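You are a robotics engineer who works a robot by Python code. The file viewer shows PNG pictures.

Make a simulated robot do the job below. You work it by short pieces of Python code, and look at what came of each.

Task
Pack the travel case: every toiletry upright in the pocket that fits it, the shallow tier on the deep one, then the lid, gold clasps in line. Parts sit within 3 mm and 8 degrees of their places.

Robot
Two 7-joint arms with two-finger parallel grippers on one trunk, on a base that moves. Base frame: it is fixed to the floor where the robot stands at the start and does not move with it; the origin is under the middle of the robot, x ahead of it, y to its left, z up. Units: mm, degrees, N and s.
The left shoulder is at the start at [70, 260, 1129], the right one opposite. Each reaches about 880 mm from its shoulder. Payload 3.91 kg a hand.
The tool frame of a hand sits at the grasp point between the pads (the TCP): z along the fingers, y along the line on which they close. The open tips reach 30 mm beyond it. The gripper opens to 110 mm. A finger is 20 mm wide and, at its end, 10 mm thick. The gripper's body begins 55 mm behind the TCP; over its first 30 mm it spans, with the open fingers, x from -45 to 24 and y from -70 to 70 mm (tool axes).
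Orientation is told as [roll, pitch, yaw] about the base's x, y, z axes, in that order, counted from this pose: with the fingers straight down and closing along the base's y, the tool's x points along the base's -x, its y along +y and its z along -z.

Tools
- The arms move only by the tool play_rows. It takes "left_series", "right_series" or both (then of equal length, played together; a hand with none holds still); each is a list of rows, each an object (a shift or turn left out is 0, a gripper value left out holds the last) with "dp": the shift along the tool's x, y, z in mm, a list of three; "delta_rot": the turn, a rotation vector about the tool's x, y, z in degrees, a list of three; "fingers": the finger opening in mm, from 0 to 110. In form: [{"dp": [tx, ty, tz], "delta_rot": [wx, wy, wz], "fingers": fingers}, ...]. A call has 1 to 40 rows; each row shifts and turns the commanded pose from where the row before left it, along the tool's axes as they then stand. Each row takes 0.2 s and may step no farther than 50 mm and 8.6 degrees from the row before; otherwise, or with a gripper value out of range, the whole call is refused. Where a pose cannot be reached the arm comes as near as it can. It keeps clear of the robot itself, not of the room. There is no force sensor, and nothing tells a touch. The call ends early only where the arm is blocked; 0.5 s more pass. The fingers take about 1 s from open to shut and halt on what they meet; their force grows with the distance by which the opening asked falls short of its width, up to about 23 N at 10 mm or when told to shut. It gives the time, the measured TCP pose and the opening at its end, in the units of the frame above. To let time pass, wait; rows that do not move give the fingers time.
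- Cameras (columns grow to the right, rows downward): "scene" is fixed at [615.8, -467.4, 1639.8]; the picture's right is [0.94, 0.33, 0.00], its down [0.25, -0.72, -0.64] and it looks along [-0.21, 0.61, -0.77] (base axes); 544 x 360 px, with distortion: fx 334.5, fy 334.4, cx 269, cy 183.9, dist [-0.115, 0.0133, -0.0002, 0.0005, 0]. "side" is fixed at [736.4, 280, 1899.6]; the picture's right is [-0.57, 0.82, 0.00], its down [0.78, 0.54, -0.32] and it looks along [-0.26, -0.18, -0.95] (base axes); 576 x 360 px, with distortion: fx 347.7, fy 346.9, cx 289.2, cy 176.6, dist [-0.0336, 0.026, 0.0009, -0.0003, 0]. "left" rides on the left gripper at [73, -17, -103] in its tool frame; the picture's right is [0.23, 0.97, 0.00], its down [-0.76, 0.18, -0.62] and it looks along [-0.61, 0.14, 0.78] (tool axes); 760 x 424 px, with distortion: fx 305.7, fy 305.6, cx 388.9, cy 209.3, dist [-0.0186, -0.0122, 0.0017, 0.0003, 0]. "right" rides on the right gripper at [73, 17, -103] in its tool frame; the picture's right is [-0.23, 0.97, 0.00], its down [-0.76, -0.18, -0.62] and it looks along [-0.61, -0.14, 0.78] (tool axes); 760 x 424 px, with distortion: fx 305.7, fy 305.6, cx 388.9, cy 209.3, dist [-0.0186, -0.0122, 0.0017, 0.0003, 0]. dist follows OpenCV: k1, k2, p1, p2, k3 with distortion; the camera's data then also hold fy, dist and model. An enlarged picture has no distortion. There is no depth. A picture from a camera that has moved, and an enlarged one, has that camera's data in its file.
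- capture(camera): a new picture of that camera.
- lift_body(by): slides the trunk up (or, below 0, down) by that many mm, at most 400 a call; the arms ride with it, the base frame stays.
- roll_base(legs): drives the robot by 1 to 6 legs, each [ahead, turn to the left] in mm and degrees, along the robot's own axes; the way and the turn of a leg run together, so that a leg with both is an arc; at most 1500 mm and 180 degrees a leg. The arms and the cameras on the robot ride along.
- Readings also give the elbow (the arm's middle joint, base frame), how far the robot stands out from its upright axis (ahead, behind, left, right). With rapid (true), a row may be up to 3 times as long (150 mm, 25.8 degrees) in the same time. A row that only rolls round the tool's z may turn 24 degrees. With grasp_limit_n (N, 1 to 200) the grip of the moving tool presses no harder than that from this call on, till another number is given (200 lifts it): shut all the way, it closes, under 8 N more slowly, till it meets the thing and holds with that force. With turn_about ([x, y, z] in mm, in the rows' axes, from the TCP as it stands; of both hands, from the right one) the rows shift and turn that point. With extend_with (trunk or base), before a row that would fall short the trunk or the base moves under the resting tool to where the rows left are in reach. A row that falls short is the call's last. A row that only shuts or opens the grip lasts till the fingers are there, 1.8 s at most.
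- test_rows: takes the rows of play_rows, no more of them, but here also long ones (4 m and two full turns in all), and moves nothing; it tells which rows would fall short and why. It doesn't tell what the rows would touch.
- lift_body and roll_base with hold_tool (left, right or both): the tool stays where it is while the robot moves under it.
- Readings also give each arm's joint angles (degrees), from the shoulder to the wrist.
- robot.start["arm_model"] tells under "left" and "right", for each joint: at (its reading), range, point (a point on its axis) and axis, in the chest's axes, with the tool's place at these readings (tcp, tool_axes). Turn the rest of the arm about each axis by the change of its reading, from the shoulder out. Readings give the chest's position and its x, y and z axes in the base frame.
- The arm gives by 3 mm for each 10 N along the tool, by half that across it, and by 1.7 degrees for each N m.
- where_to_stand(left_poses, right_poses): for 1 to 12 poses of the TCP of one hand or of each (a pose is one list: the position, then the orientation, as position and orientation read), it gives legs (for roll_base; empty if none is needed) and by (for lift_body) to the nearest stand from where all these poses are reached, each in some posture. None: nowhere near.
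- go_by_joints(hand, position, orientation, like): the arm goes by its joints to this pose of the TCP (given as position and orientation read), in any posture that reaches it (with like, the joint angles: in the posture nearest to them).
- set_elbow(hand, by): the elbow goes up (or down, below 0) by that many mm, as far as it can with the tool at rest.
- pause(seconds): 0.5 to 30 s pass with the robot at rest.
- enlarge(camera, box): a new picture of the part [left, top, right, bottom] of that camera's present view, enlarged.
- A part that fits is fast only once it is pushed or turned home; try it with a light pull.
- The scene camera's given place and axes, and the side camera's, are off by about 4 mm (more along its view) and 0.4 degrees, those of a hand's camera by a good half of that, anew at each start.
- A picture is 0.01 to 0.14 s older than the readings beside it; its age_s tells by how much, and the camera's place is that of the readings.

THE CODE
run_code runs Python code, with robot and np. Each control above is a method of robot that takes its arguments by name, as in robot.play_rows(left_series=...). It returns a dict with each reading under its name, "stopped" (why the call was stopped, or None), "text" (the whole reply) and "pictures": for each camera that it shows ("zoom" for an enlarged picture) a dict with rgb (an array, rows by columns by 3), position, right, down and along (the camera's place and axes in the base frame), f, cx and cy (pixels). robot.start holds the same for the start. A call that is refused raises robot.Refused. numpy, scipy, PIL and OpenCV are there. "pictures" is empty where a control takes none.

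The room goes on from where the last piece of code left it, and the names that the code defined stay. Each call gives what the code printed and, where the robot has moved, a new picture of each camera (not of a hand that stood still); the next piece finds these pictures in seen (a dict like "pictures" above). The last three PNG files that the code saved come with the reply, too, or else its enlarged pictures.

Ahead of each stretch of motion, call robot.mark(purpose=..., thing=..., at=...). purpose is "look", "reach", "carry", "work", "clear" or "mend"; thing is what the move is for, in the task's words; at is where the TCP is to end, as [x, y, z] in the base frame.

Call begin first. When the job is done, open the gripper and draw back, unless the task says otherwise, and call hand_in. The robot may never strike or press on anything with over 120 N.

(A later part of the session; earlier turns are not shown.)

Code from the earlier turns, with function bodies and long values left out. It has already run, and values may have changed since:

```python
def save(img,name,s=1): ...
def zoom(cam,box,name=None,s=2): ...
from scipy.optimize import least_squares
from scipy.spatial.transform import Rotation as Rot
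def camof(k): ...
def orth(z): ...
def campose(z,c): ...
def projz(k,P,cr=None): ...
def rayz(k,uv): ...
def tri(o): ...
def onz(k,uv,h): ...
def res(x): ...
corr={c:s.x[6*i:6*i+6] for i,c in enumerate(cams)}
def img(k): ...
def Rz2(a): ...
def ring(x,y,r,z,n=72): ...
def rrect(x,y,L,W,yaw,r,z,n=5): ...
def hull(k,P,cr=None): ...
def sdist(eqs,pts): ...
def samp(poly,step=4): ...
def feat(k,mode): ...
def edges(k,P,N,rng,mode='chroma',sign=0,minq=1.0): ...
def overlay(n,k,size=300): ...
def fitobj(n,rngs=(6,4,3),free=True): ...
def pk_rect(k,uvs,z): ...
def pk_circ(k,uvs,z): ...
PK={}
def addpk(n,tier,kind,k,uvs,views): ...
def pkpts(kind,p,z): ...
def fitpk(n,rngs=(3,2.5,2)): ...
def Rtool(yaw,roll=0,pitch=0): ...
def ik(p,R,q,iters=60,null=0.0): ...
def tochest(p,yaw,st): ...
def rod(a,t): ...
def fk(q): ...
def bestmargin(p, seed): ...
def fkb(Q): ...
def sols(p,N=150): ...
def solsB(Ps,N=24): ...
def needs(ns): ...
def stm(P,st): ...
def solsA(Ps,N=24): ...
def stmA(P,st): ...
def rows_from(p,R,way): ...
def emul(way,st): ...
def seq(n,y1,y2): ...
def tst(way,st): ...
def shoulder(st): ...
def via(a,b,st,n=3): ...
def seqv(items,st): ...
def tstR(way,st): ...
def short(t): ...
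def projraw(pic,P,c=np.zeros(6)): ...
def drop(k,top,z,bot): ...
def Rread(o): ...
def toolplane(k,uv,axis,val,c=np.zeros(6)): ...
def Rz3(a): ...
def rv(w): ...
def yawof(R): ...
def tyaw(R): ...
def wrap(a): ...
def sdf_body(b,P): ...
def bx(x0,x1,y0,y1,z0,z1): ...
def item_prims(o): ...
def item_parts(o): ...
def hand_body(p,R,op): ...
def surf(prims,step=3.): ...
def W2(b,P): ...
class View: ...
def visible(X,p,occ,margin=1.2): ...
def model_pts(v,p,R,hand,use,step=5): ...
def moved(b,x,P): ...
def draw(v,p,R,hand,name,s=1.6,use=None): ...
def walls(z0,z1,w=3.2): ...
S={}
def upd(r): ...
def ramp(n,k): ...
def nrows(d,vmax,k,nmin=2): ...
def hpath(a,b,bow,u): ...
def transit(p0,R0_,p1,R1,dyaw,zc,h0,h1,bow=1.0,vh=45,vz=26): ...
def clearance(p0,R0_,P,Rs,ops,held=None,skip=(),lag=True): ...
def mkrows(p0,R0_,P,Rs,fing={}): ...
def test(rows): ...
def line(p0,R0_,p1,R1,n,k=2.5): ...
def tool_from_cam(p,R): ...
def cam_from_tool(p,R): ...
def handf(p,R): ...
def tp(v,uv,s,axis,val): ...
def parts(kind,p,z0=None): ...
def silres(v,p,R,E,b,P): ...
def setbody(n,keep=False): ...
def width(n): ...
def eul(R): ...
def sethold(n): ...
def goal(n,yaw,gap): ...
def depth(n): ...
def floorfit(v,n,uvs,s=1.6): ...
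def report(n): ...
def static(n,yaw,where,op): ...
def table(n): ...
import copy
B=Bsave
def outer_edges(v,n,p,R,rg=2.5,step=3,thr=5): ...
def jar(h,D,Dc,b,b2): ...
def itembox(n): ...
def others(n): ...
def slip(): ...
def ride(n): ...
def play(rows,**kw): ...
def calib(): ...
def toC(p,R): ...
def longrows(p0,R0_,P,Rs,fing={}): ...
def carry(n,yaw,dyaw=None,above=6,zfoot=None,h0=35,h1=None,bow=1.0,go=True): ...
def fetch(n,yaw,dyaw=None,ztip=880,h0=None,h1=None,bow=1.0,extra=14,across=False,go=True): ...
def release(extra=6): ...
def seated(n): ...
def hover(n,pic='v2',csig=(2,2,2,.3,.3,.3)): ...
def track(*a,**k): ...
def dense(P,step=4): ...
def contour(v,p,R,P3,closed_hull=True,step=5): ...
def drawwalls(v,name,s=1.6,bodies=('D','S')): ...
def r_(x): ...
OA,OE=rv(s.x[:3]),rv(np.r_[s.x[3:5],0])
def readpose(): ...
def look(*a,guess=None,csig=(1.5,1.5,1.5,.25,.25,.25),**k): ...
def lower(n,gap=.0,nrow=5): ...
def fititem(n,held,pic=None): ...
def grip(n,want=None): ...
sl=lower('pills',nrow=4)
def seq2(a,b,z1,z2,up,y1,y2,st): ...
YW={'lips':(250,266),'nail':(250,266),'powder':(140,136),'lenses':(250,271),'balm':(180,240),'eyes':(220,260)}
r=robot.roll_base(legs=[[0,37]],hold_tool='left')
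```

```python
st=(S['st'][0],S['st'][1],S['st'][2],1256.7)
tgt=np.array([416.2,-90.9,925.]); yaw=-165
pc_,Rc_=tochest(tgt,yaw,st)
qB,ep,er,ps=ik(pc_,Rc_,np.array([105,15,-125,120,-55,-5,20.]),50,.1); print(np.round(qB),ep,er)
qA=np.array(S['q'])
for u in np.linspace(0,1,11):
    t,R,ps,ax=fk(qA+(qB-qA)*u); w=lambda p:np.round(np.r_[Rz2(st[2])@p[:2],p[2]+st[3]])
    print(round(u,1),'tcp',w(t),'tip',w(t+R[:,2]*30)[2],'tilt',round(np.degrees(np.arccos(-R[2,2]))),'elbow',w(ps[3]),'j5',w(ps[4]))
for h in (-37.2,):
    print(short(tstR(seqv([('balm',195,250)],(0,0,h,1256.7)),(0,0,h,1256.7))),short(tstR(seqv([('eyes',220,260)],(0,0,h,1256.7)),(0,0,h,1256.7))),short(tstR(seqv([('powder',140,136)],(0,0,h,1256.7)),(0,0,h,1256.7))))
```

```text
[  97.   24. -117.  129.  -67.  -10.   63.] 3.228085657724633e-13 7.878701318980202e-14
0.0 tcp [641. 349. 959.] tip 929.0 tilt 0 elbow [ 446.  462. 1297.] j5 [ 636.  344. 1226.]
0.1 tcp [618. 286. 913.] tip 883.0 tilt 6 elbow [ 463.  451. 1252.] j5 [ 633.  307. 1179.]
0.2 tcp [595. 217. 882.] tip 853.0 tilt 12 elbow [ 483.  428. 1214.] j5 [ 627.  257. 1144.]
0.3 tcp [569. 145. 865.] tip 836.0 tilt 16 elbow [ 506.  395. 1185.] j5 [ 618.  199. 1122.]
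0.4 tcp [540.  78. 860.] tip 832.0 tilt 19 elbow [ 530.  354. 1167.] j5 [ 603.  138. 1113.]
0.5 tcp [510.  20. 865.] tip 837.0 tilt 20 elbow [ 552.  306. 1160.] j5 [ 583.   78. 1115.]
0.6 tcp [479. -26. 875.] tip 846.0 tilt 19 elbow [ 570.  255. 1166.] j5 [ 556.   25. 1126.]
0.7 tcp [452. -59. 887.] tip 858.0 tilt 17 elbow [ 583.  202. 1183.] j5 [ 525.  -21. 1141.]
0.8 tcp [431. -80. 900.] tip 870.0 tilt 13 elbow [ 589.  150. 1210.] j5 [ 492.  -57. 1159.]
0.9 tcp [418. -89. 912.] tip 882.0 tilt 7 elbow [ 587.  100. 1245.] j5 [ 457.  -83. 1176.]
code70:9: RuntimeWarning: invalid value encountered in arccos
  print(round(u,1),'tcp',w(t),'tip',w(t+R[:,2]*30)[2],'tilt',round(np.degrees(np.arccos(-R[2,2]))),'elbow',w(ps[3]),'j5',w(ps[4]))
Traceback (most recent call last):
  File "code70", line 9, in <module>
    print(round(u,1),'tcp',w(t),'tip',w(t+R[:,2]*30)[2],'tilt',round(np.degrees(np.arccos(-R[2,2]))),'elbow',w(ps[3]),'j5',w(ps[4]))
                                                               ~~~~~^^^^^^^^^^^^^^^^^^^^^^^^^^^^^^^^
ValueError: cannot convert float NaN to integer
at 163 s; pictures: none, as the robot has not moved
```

```python
for z in (960,985,1010):
  for xy in ((416.2,-90.9),(450,-80)):
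    pc_,Rc_=tochest([*xy,z],yaw,st); qB,ep,er,ps=ik(pc_,Rc_,np.array([105,15,-125,120,-55,-5,20.]),50,.1)
    zs=[fk(qA+(qB-qA)*u)[0][2]+st[3] for u in np.linspace(0,1,21)]; print(z,xy,np.round(qB),round(ep,1),'min tcp z',round(min(zs)))
h=-37.2
print([short(tstR(seqv([(n,*y)],(0,0,h,1256.7)),(0,0,h,1256.7))) for n,y in (('balm',(195,250)),('eyes',(220,260)),('powder',(140,136)))])
```

```text
960 (416.2, -90.9) [ 103.   25. -116.  132.  -67.   -5.   66.] 0.0 min tcp z 877
960 (450, -80) [ 102.   30. -116.  129.  -68.   -4.   58.] 0.0 min tcp z 878
985 (416.2, -90.9) [ 107.   25. -115.  133.  -66.   -1.   67.] 0.0 min tcp z 887
985 (450, -80) [ 106.   30. -116.  130.  -68.   -0.   59.] 0.0 min tcp z 889
1010 (416.2, -90.9) [ 111.   25. -115.  135.  -66.    3.   68.] 0.0 min tcp z 897
1010 (450, -80) [ 110.   31. -115.  131.  -68.    4.   60.] 0.0 min tcp z 898
['ok', 'ok', 'r2 joint 3, 4 179.0']
at 163 s; pictures: scene, side
```

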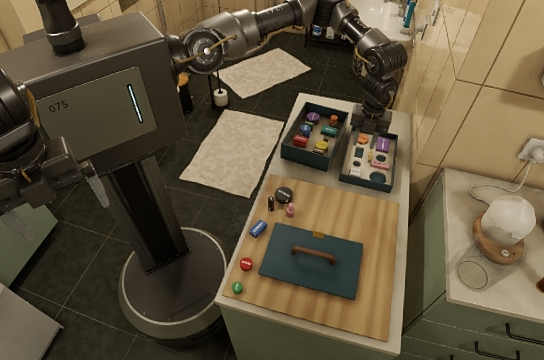

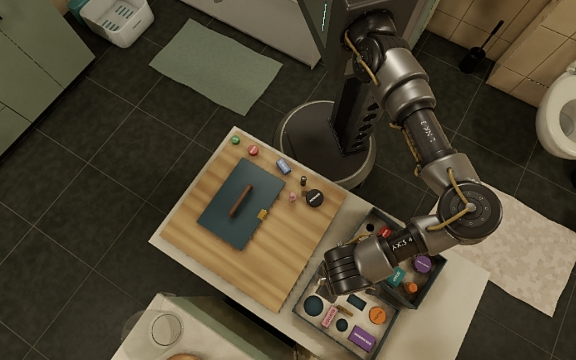

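```python
pc_,Rc_=tochest([416.2,-90.9,962],yaw,st); qB,ep,er,ps=ik(pc_,Rc_,np.array([105,15,-125,120,-55,-5,20.]),50,.1)
robot.mark(purpose='reach',thing='balm',at=[416,-91,825])
try:
    r=robot.go_by_joints(hand='left',position=[418.0,-92.0,962],orientation=[0,0,-165],like=qB.round(1).tolist()); print(r['text']); upd(r)
except robot.Refused as e: print('refused',e)
```

```text
clock: 166.8
left_position: [418.0, -92.8, 962.4]
left_orientation: [0.1, 0.1, -165.1]
left_opening: 40.9
left_joint angles: [103.1, 24.2, -116.2, 131.4, -66.6, -4.4, 65.6]
left_elbow: [572.7, 55.2, 1321.8]
right_position: [230.5, -311.2, 1257.2]
right_orientation: [-0.2, 0.0, -37.1]
right_opening: 110.2
right_joint angles: [131.3, 19.3, -85.0, 120.7, -84.2, 42.9, -164.8]
right_elbow: [59.9, -487.1, 1498.6]
trunk travel left (down, up): [-768.0, 172.0]
robot x, y, heading: [-0.3, -2.0, -37.2]
stands out: [482.0, 284.0, 465.0, 418.0]
chest position: [0.6, 0.3, 1256.9]
chest axes: [[0.7961, -0.6051, -0.0003], [0.6051, 0.7961, -0.0002], [0.0003, 0.0, 1.0]]
t 166.8 stop None read [418.  -92.8 962.4] [0.1, 0.1, -165.1] camTCP [419.38 -92.97 960.62] [   0.07    0.15 -165.17] op 40.9 q [103, 24, -116, 131, -67, -4, 66] chest z 1256.9
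at 167 s; pictures: scene, left, side
```

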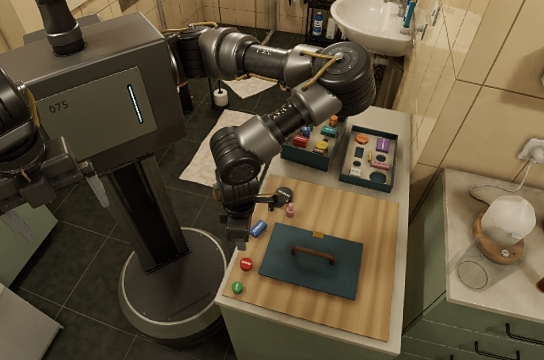

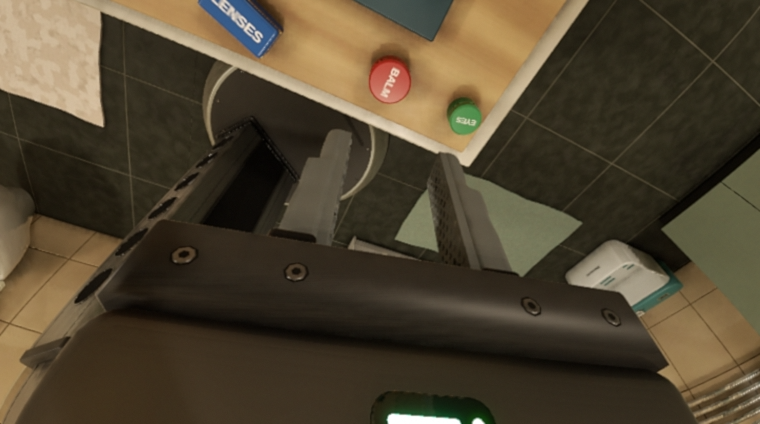

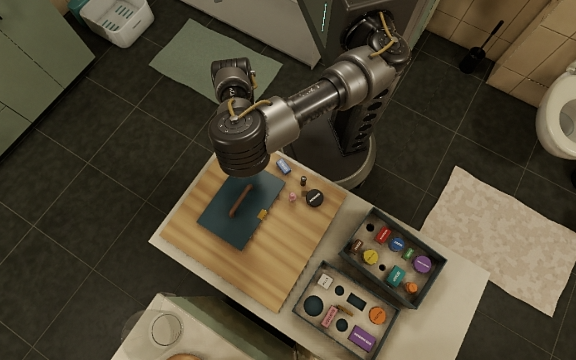

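```python
def fixedcheck(free,use,boxes={'side':[[335,203,455,312],[285,255,410,360]],'scene':[[275,98,355,178],[330,120,405,198]]},pics=True):
    out=[]
    for cam,bs in boxes.items():
        vs=[View(cam,b) for b in bs]; p,R=campose(vs[0].z,corr[cam]); Bs=copy.deepcopy(B)
        p2,R2=track(vs,p,R,None,free={n:np.array([2,2,.05,.02,.02,.5]) for n in free},use=use,csig=(.01,.01,.01,.001,.001,.001),rngs=(2.5,1.5,1.2))
        print(cam,{n:((B[n]['t']-Bs[n]['t']).round(2).tolist(),round(wrap(yawof(B[n]['R'])-yawof(Bs[n]['R'])),2)) for n in free})
        B.update(Bs); out.append(np.hstack([draw(v,p,R,None,None,1.3) for v in vs]))
    if pics:
        for i,a in enumerate(out): save(a,'fx%d.png'%i)
fixedcheck(['D','S'],['D','S'])
CM=dict(p=np.array([418.,-92,962]),R=Rtool(-165),log=[])
A0=Rot.from_matrix(OA).as_rotvec(degrees=True)
def calib():
    L=CM['log']; C=np.array([l[0] for l in L]); CR=np.array([l[1] for l in L]); Pv=np.array([l[2] for l in L]); Rv=np.array([l[3] for l in L]); c0=C.mean(0)
    def r_(x):
        A=rv(x[:3]); E=rv(x[8:11]); e=(C-c0)@A.T+c0+x[3:6]+(A@CR)@np.r_[x[6:8],0]-Pv
        eo=Rot.from_matrix(A@CR@E@Rv.transpose(0,2,1)).as_rotvec(degrees=True)
        return np.r_[e.ravel()/.7,eo.ravel()/.2,(x[:3]-CM.get('A0',0))/CM.get('As',.5),(x[6:8]-D0)/.6,x[8:11]/.3]
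    s=least_squares(r_,np.zeros(11)); x=s.x; CM.update(A=rv(x[:3]),b=x[3:6],d=np.r_[x[6:8],0],E=rv(x[8:11]),c0=c0,Pv=Pv,res=-s.fun[:3*len(L)].reshape(-1,3)*.7,x=x)
D0=np.zeros(2); CM['A0']=np.array([.08,.15,-.2]); CM['As']=.15
look(rngs=(4,2.5,1.5,.8,.6),csig=(2,2,1,0,0,0))
n='balm'; p1=B[n]['t']+[0,0,39.5]; R1=Rtool(-165)
P,Rs=line(S['pt'],S['Rt'],p1,R1,9,3.5); rows=longrows(S['pt'],S['Rt'],P,Rs,{0:49}); print(test(rows),clearance(S['pt'],S['Rt'],P,Rs,[49]*9))
play(rows); look(use=others(n),guess=(p1,R1),csig=(2,2,1.5,.3,.3,.3),rngs=(4,2.5,1.5,.8,.6)); fititem(n,False,'v0'); print((B[n]['t']-S['pt'])@S['Rt'])
```

```text
track n 344 mad 0.23side {'D': ([0.23, -0.0, -0.0], np.float64(0.06)), 'S': ([-0.09, -0.22, -0.0], np.float64(0.25))}
  track n 266 mad 0.09scene {'D': ([-0.11, -0.02, -0.0], np.float64(-0.03)), 'S': ([-0.53, -0.01, 0.0], np.float64(0.09))}
  track n 374 mad 0.18  tool by vision [416.36 -91.09 961.63] [   0.15    0.01 -165.35] minus reading [-2.33  1.79  0.11] [ 0.08 -0.14 -0.18]
ok [(7.0, 'hand', 'balm', 11)]
t 169.5 stop None read [418.4 -92.2 825.2] [0.0, -0.1, -164.7] camTCP [419.05 -93.6  826.16] [  -0.03    0.02 -164.62] op 49.0 q [85, 22, -123, 117, -60, -20, 53] chest z 1259.4
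  track n 470 mad 0.10  tool by vision [416.74 -90.39 824.84] [   0.04   -0.15 -164.76] minus reading [-1.99  2.51 -0.85] [ 0.07 -0.17 -0.14]
  fit balm [416.39 -90.33 786.  ] yaw 0.0 shape [18.56 35.01] dz -0.11 n 331 inl 0.91 tool [416.74 -90.39 824.94]
[-0.22 -0.18 38.94]
at 170 s; pictures: scene, left, side, fx0.png, fx1.png, v0.png
```

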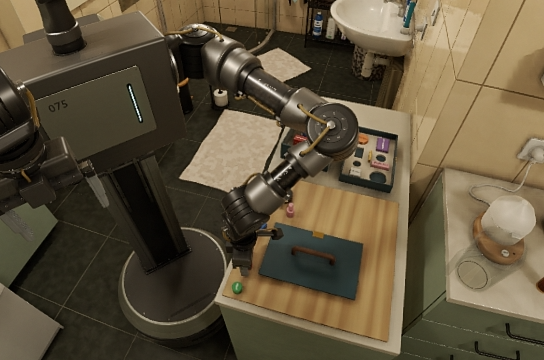

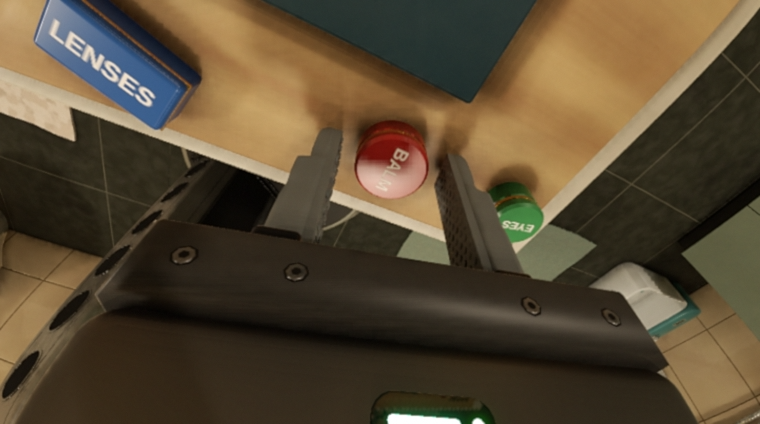

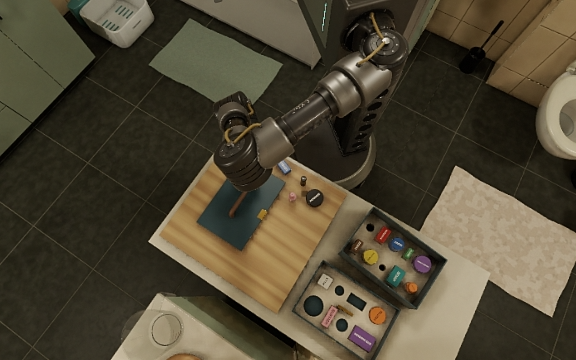

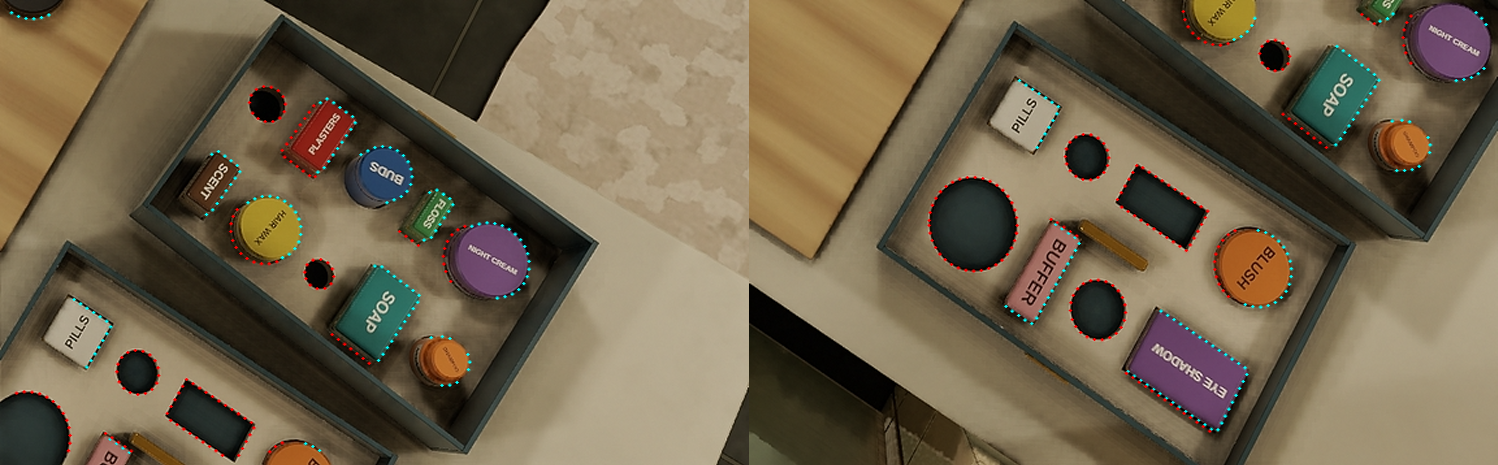

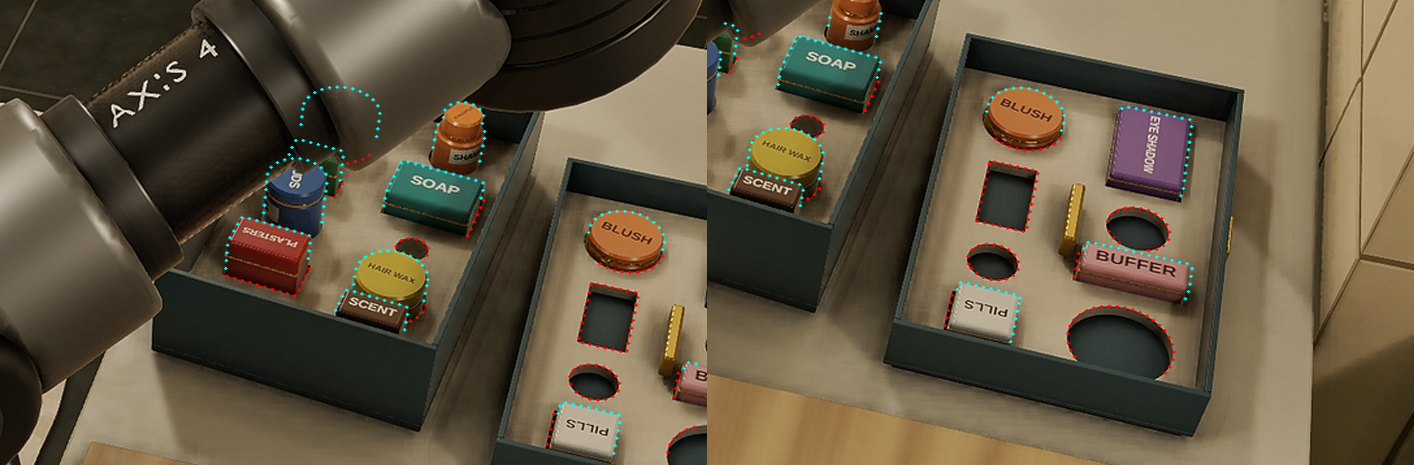

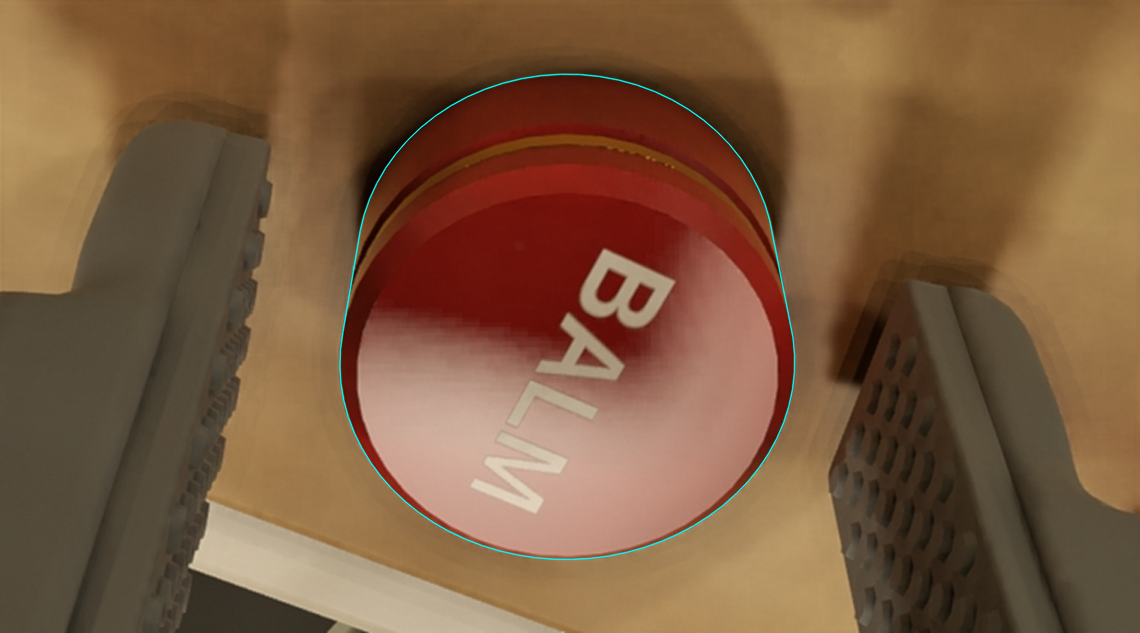

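```python
def lower(n,gap=-.2,nrow=5):
    p1,R1=goal(n,tyaw(S['Rt']),gap); p0,R0_=S['pt'],S['Rt']; w=Rot.from_matrix(R1@R0_.T).as_rotvec(degrees=True)
    if np.linalg.norm(w[:2])<.6:
        c=p1+R1@S['ht']; R1=Rz3(w[2] if abs(w[2])>.3 else 0)@R0_; p1=c-R1@S['ht']
    print('  correction',p1-p0,w)
    lat=np.linalg.norm((p1-p0)[:2]); free=max(p0[2]-p1[2]+gap-depth(n),0)
    ra=Rot.from_matrix(R1@R0_.T).as_rotvec(); tot=p0[2]-p1[2]
    zs=[min(1.0,free*.2),min(3,free*.6)]; us=[.9,1.]
    if lat>1.0: zs=[.4,min(1.5,free*.25),min(3.5,free*.6)]; us=[.7,1,1]
    k=nrow-2; zs+=list(zs[-1]+(tot-zs[-1])*np.sin(np.pi/2*np.arange(1,k+1)/k)**1.3); us+=[1]*k
    P=[np.r_[p0[:2]+(p1-p0)[:2]*u,p0[2]-z] for z,u in zip(zs,us)]; Rs=[Rot.from_rotvec(ra*u).as_matrix()@R0_ for u in us]
    play(mkrows(p0,R0_,P,Rs)); B[n]['in']=PK[n]['tier']; S['goal']=(p1,R1)
    sl=hover(n,'v3',(1,1,1,.2,.2,.2)); print('  drift',S['pt']-p1); return sl
grip('balm')
if abs(S['op']-34)<2.5 and carry('balm',-120,above=6,zfoot=866): hover('balm')
```

```text
t 170.3 stop None read [418.5 -92.2 825. ] [-0.1, -0.1, -164.7] camTCP [419.19 -93.59 825.9 ] [  -0.04   -0.01 -164.62] op 33.8 q [85, 22, -123, 117, -60, -20, 53] chest z 1259.4
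  track n 488 mad 0.09  tool by vision [416.82 -90.14 824.49] [   0.01   -0.15 -164.77] minus reading [-2.02  2.76 -0.96] [ 0.05 -0.15 -0.15]
  fit balm [416.38 -90.1  786.  ] yaw -0.0 shape [18.52 35.03] dz 0.01 n 225 inl 0.93 tool [416.82 -90.14 824.48]
  in hand [-0.31 -0.15 38.48] yaw 164.76 tilt [ 0.05 -0.15]
carry balm 25 rows ok [(8.0, 'hand', 'S', 24), (10.4, 'hand', 'buffer', 27), (10.4, 'hand', 'shadow', 27), (15.2, 'held', 'shadow', 27), (15.4, 'held', 'buffer', 24)]
t 175.6 stop None read [719.2 457.7 840.1] [0.1, -0.3, -119.8] camTCP [717.89 456.4  838.12] [  -0.     -0.25 -119.76] op 33.8 q [79, 79, -125, 51, -50, 26, -10] chest z 1258.8
  track n 674 mad 0.07  tool by vision [717.99 458.34 839.14] [   0.06   -0.32 -120.04] minus reading [-0.55  1.29  0.03] [ 0.07 -0.07 -0.28]
   balm off pocket centre/floor [-0.16  1.96 12.  ] yaw 43.5
  slip in picture (mm) [0. 0.] corr 0.72
at 176 s; pictures: scene, left, side, v1.png, v2.png
```

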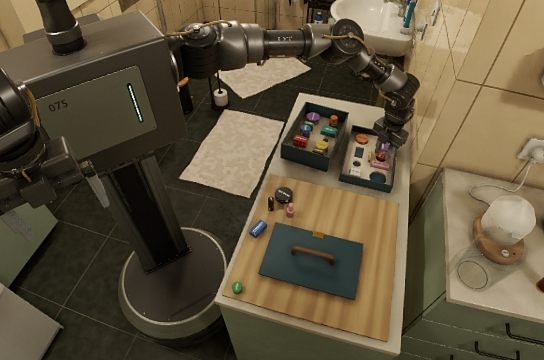

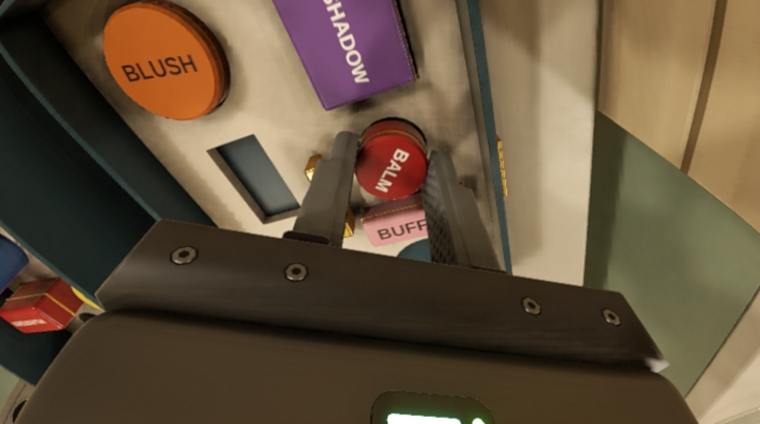

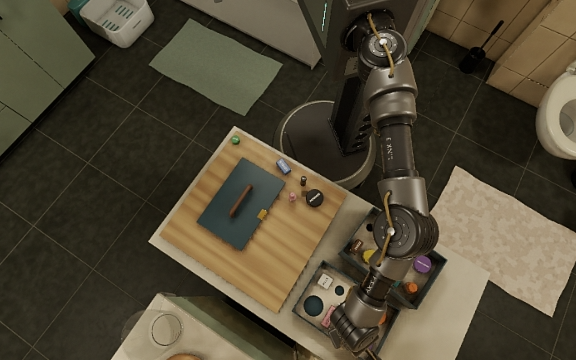

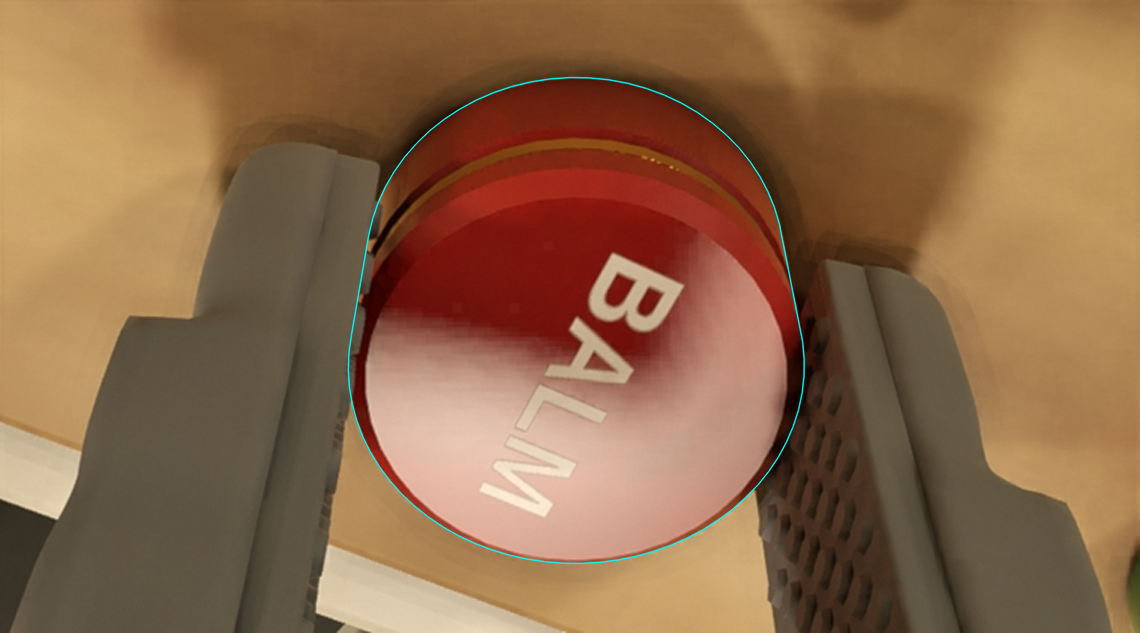

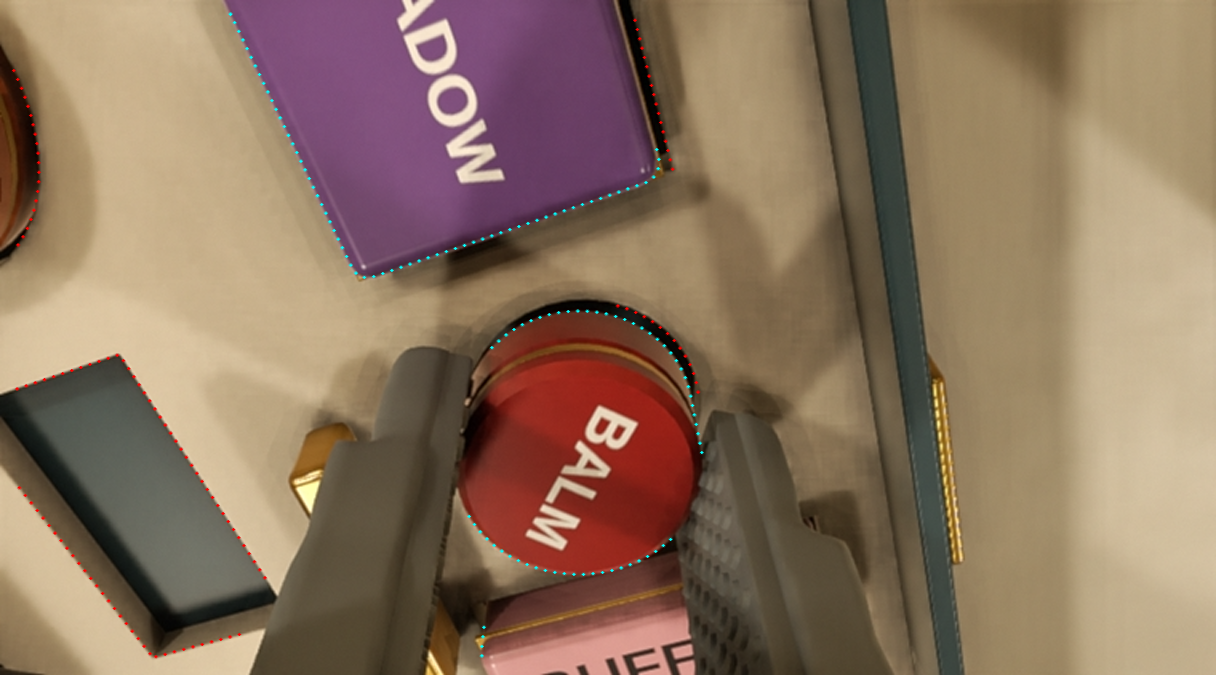

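```python
sl=lower('balm',nrow=4)
if sl<.6 and seated('balm'):
    release(); fetch('eyes',-140,ztip=866)
```

```text
correction [  0.2   -1.96 -12.2 ] [ 0.17 -0.04 -0.  ]
t 177.2 stop None read [718.2 455.1 828.7] [0.0, -0.3, -119.7] camTCP [718.41 453.5  827.96] [  -0.04   -0.29 -119.83] op 33.8 q [76, 78, -125, 50, -47, 26, -8] chest z 1258.6
  track n 612 mad 0.07  tool by vision [718.84 455.35 826.97] [   0.03   -0.36 -120.01] minus reading [ 0.53  1.05 -1.36] [ 0.07 -0.07 -0.18]
   balm off pocket centre/floor [ 0.59 -1.06 -0.17] yaw 43.5
  slip in picture (mm) [0. 0.] corr 0.73
  drift [ 0.65 -1.03  0.03]
t 177.9 stop None read [718.6 453.3 829.9] [-0.1, -0.2, -119.9] camTCP [718.41 453.29 828.97] [  -0.03   -0.22 -119.81] op 39.8 q [76, 78, -125, 51, -47, 26, -8] chest z 1258.8
  slip in picture (mm) [-0.23 -0.57] corr 0.72
fetch eyes 28 rows ok [(2.3, 'hand', 'balm', 0), (6.1, 'hand', 'S', 1), (7.0, 'hand', 'eyes', 30), (7.6, 'hand', 'buffer', 1), (9.0, 'hand', 'shadow', 1)]
t 183.8 stop None read [ 421.2 -166.2  823.8] [0.0, 0.4, -139.7] camTCP [ 422.18 -165.62  823.36] [  -0.03    0.42 -139.48] op 41.6 q [81, 16, -113, 104, -67, -15, 74] chest z 1256.7
  track n 8 mad 0.05  tool by vision [ 418.73 -164.37  823.83] [   0.01    0.31 -139.79] minus reading [-2.96  1.54  0.25] [ 0.04 -0.11 -0.31]
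  fit eyes [ 419.8  -164.09  786.  ] yaw 0.0 shape [21.59 28.07] dz 0.15 n 312 inl 0.92 tool [ 418.95 -164.35  823.67]
  item in tool [ 0.62  0.35 37.68] want z 39.6
at 184 s; pictures: scene, left, side, v3.png, v0.png
```

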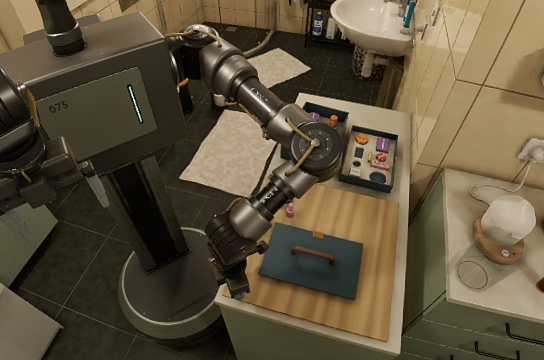

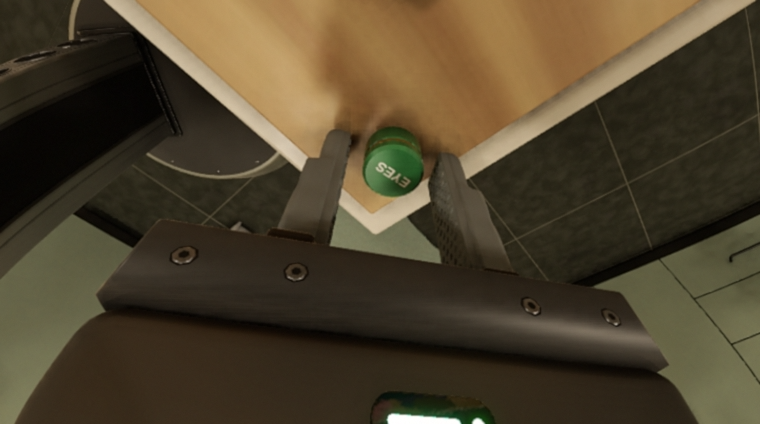

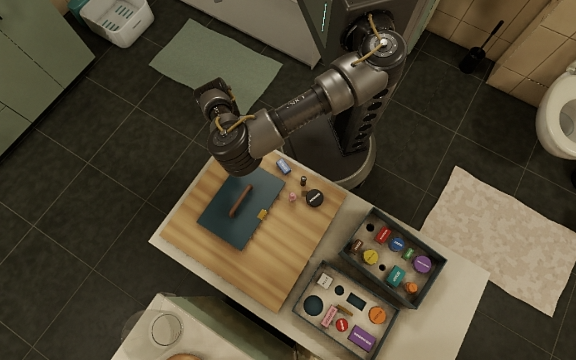

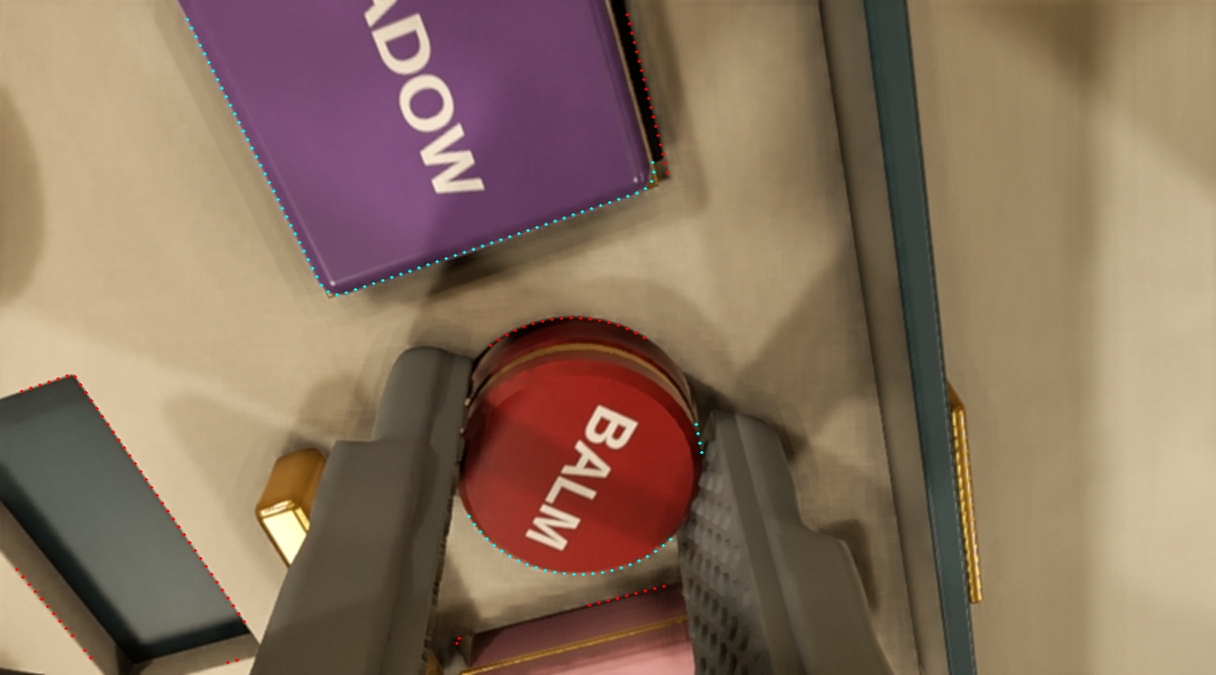

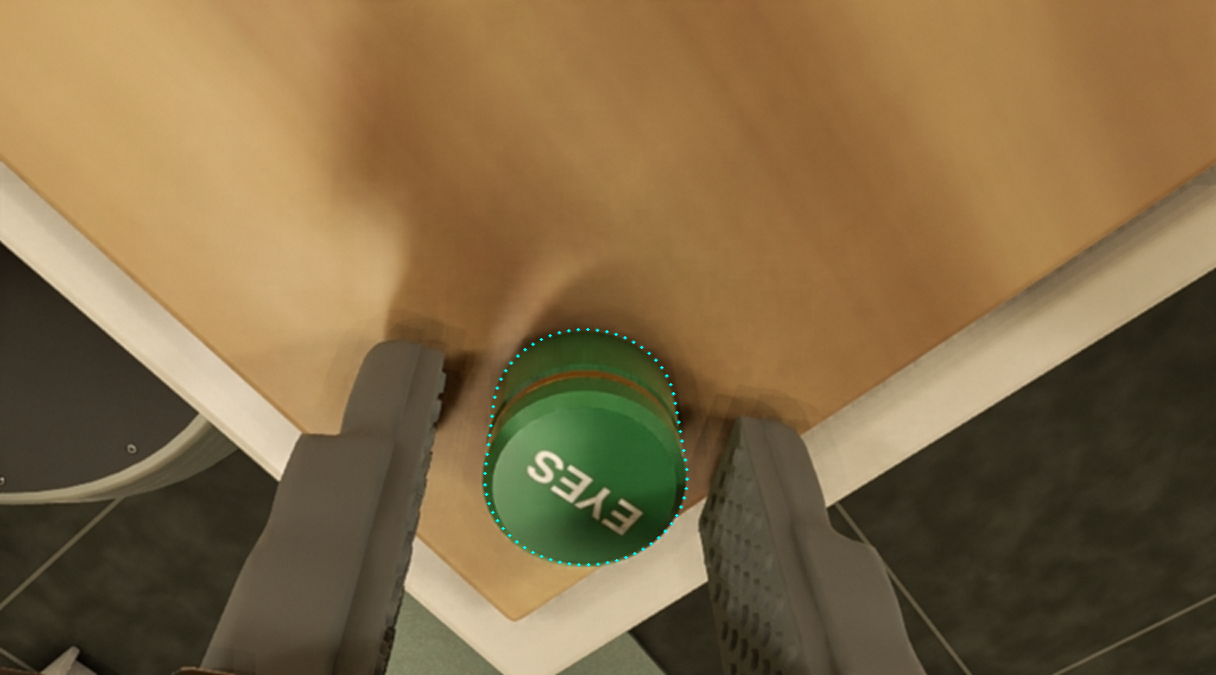

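```python
grip('eyes')
for st in [(0,0,-8,1257),(0,0,-10,1257),(0,0,-12,1257),(0,0,-14,1257)]:
    o={n[:4]:short(tstR(seqv([(n,*YW[n])],st),st)) for n in YW if n not in('balm',)}
    o['tier']=short(tstR(seq2((678,442),(468,474),829,897,925,91,266,st),st)); o['lid']=short(tstR(seq2((585,-12),(468,474),848,946,972,183,266,st),st))
    print(st,o)
```

```text
corrected by [ 0.62  0.35 -1.62] 0
t 184.7 stop None read [ 420.9 -166.5  828.7] [0.0, 0.4, -139.7] camTCP [ 421.57 -166.45  826.84] [   0.07    0.3  -139.55] op 27.0 q [81, 16, -113, 104, -68, -14, 75] chest z 1256.7
  track n 13 mad 0.25  tool by vision [ 419.51 -164.4   825.35] [   0.07    0.21 -139.83] minus reading [-1.72  2.08 -2.42] [ 0.   -0.09 -0.28]
  fit eyes [ 419.44 -164.34  786.  ] yaw 0.0 shape [21.51 28.04] dz 0.16 n 178 inl 0.92 tool [ 419.51 -164.4   825.2 ]
  in hand [-0.16 -0.14 39.2 ] yaw 139.84 tilt [-0.08  0.21]
(0, 0, -8, 1257) {'lips': 'ok', 'nail': 'ok', 'powd': 'ok', 'lens': 'ok', 'eyes': 'r2 the arm would meet the other arm 123.0', 'tier': 'ok', 'lid': 'ok'}
(0, 0, -10, 1257) {'lips': 'ok', 'nail': 'ok', 'powd': 'ok', 'lens': 'ok', 'eyes': 'r2 the arm would meet the other arm 96.0', 'tier': 'ok', 'lid': 'ok'}
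(0, 0, -12, 1257) {'lips': 'ok', 'nail': 'ok', 'powd': 'ok', 'lens': 'ok', 'eyes': 'r2 the arm would meet the other arm 68.0', 'tier': 'ok', 'lid': 'ok'}
(0, 0, -14, 1257) {'lips': 'ok', 'nail': 'ok', 'powd': 'ok', 'lens': 'ok', 'eyes': 'r2 the arm would meet the other arm 30.0', 'tier': 'ok', 'lid': 'r10 joint 3, 5 17.0'}
at 185 s; pictures: scene, left, side, v1.png
```

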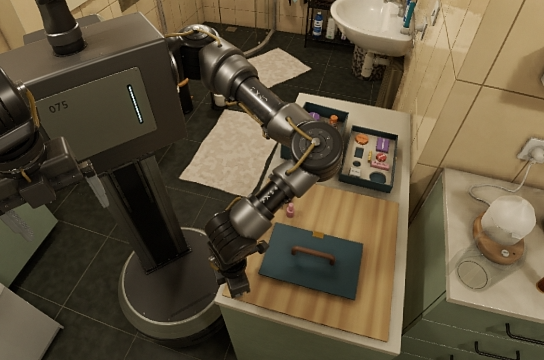

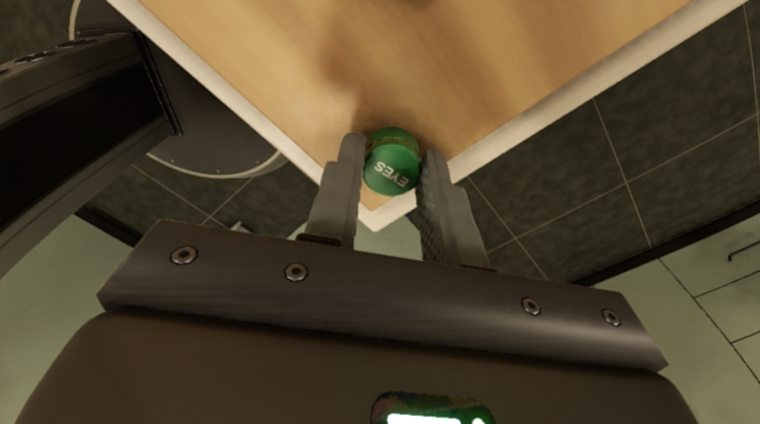

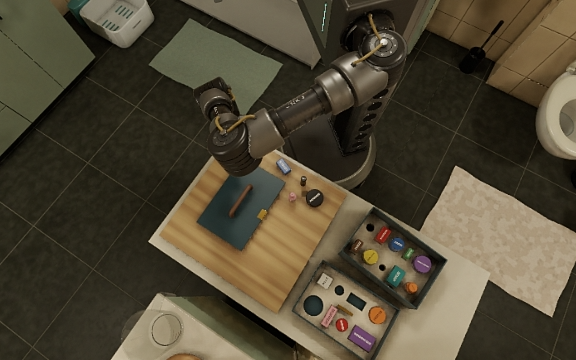

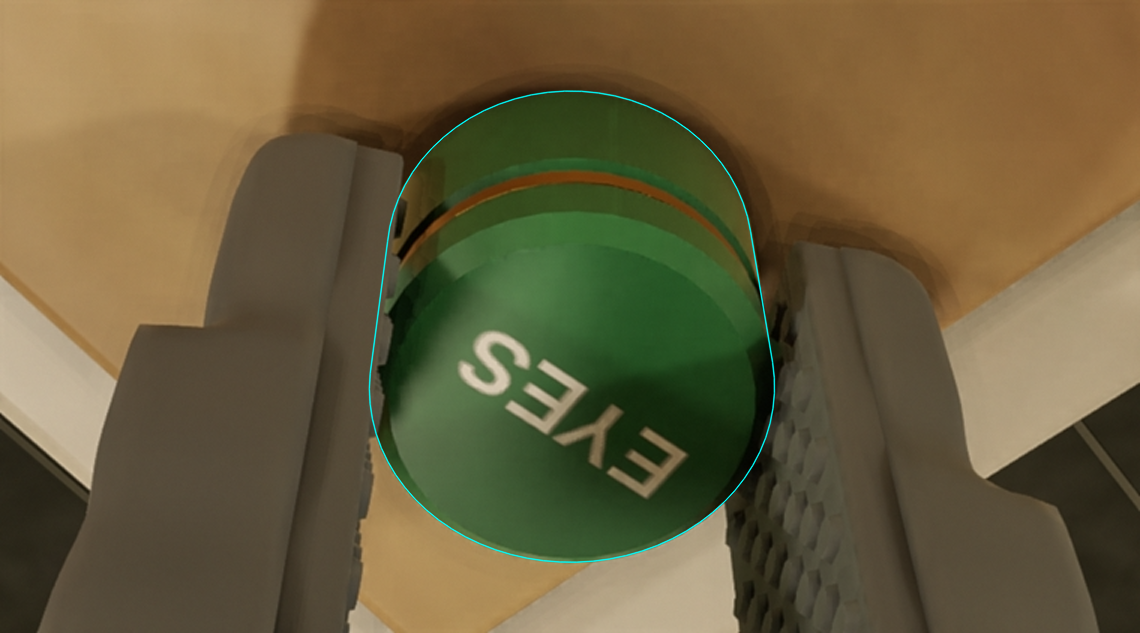

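```python
robot.mark(purpose='carry',thing='eye cream',at=[639,399,828])
P,Rs=line(S['pt'],S['Rt'],S['pt']+[0,0,72],S['Rt'],5); play(mkrows(S['pt'],S['Rt'],P,Rs))
pr0,Rr0=readpose()
r=robot.roll_base(legs=[[0,26.5]]); print(r['robot x, y, heading'],r.get('cut short')); upd(r)
pr1,Rr1=readpose(); dyaw=wrap(tyaw(Rr1)-tyaw(Rr0)); print(dyaw)
CM['R']=Rz3(dyaw)@CM['R']; CM['p']=pr1.copy(); CM['A0']=CM['x'][:3].copy(); CM['As']=.12; CM['log']=[]; print(CM['x'])
look(withcam=['eyes'],rngs=(4,2.5,1.5,.8,.6),csig=(2,2,1,0,0,0),pic='v0'); ride('eyes'); slip()
if carry('eyes',-100,above=6,zfoot=max(B['eyes']['t'][2],858),h0=0): hover('eyes')
```

```text
t 186.3 stop None read [ 421.9 -165.   897.7] [0.0, 0.2, -139.6] camTCP [ 423.53 -165.65  896.92] [   0.08    0.32 -139.53] op 27.0 q [90, 16, -112, 112, -70, -8, 82] chest z 1257.4
[0.0, -0.7, -10.7] None
t 188.2 stop None read [450.2  40.3 897.5] [0.1, 0.5, -113.1] camTCP [451.79  39.48 898.36] [   0.02    0.51 -112.95] op 27.0 q [90, 16, -112, 112, -70, -8, 82] chest z 1258.5
26.538841950357266
[-0.03  0.11 -0.16 -1.    1.84 -1.51  0.3   0.52 -0.13 -0.03  0.06]
  track n 628 mad 0.13  tool by vision [449.19  41.81 895.05] [  -0.04    0.34 -113.16] minus reading [-1.8   1.92 -2.88] [-0.06 -0.17 -0.21]
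  slip in picture (mm) [0. 0.] corr 0.94
carry eyes 15 rows ok [(15.4, 'hand', 'S', 17)]
t 191.7 stop None read [637.3 400.  848. ] [0.4, 0.3, -99.8] camTCP [636.84 399.9  846.46] [  0.41   0.37 -99.81] op 27.0 q [87, 48, -122, 66, -57, 11, 24] chest z 1260.8
  track n 774 mad 0.12  tool by vision [636.86 402.07 846.04] [  0.23   0.27 -99.98] minus reading [-0.22  2.12 -1.18] [-0.17 -0.09 -0.16]
   eyes off pocket centre/floor [-2.32  3.57 18.19] yaw 38.6
  slip in picture (mm) [0. 0.] corr 0.94
at 192 s; pictures: scene, right, left, side, v0.png, v2.png
```

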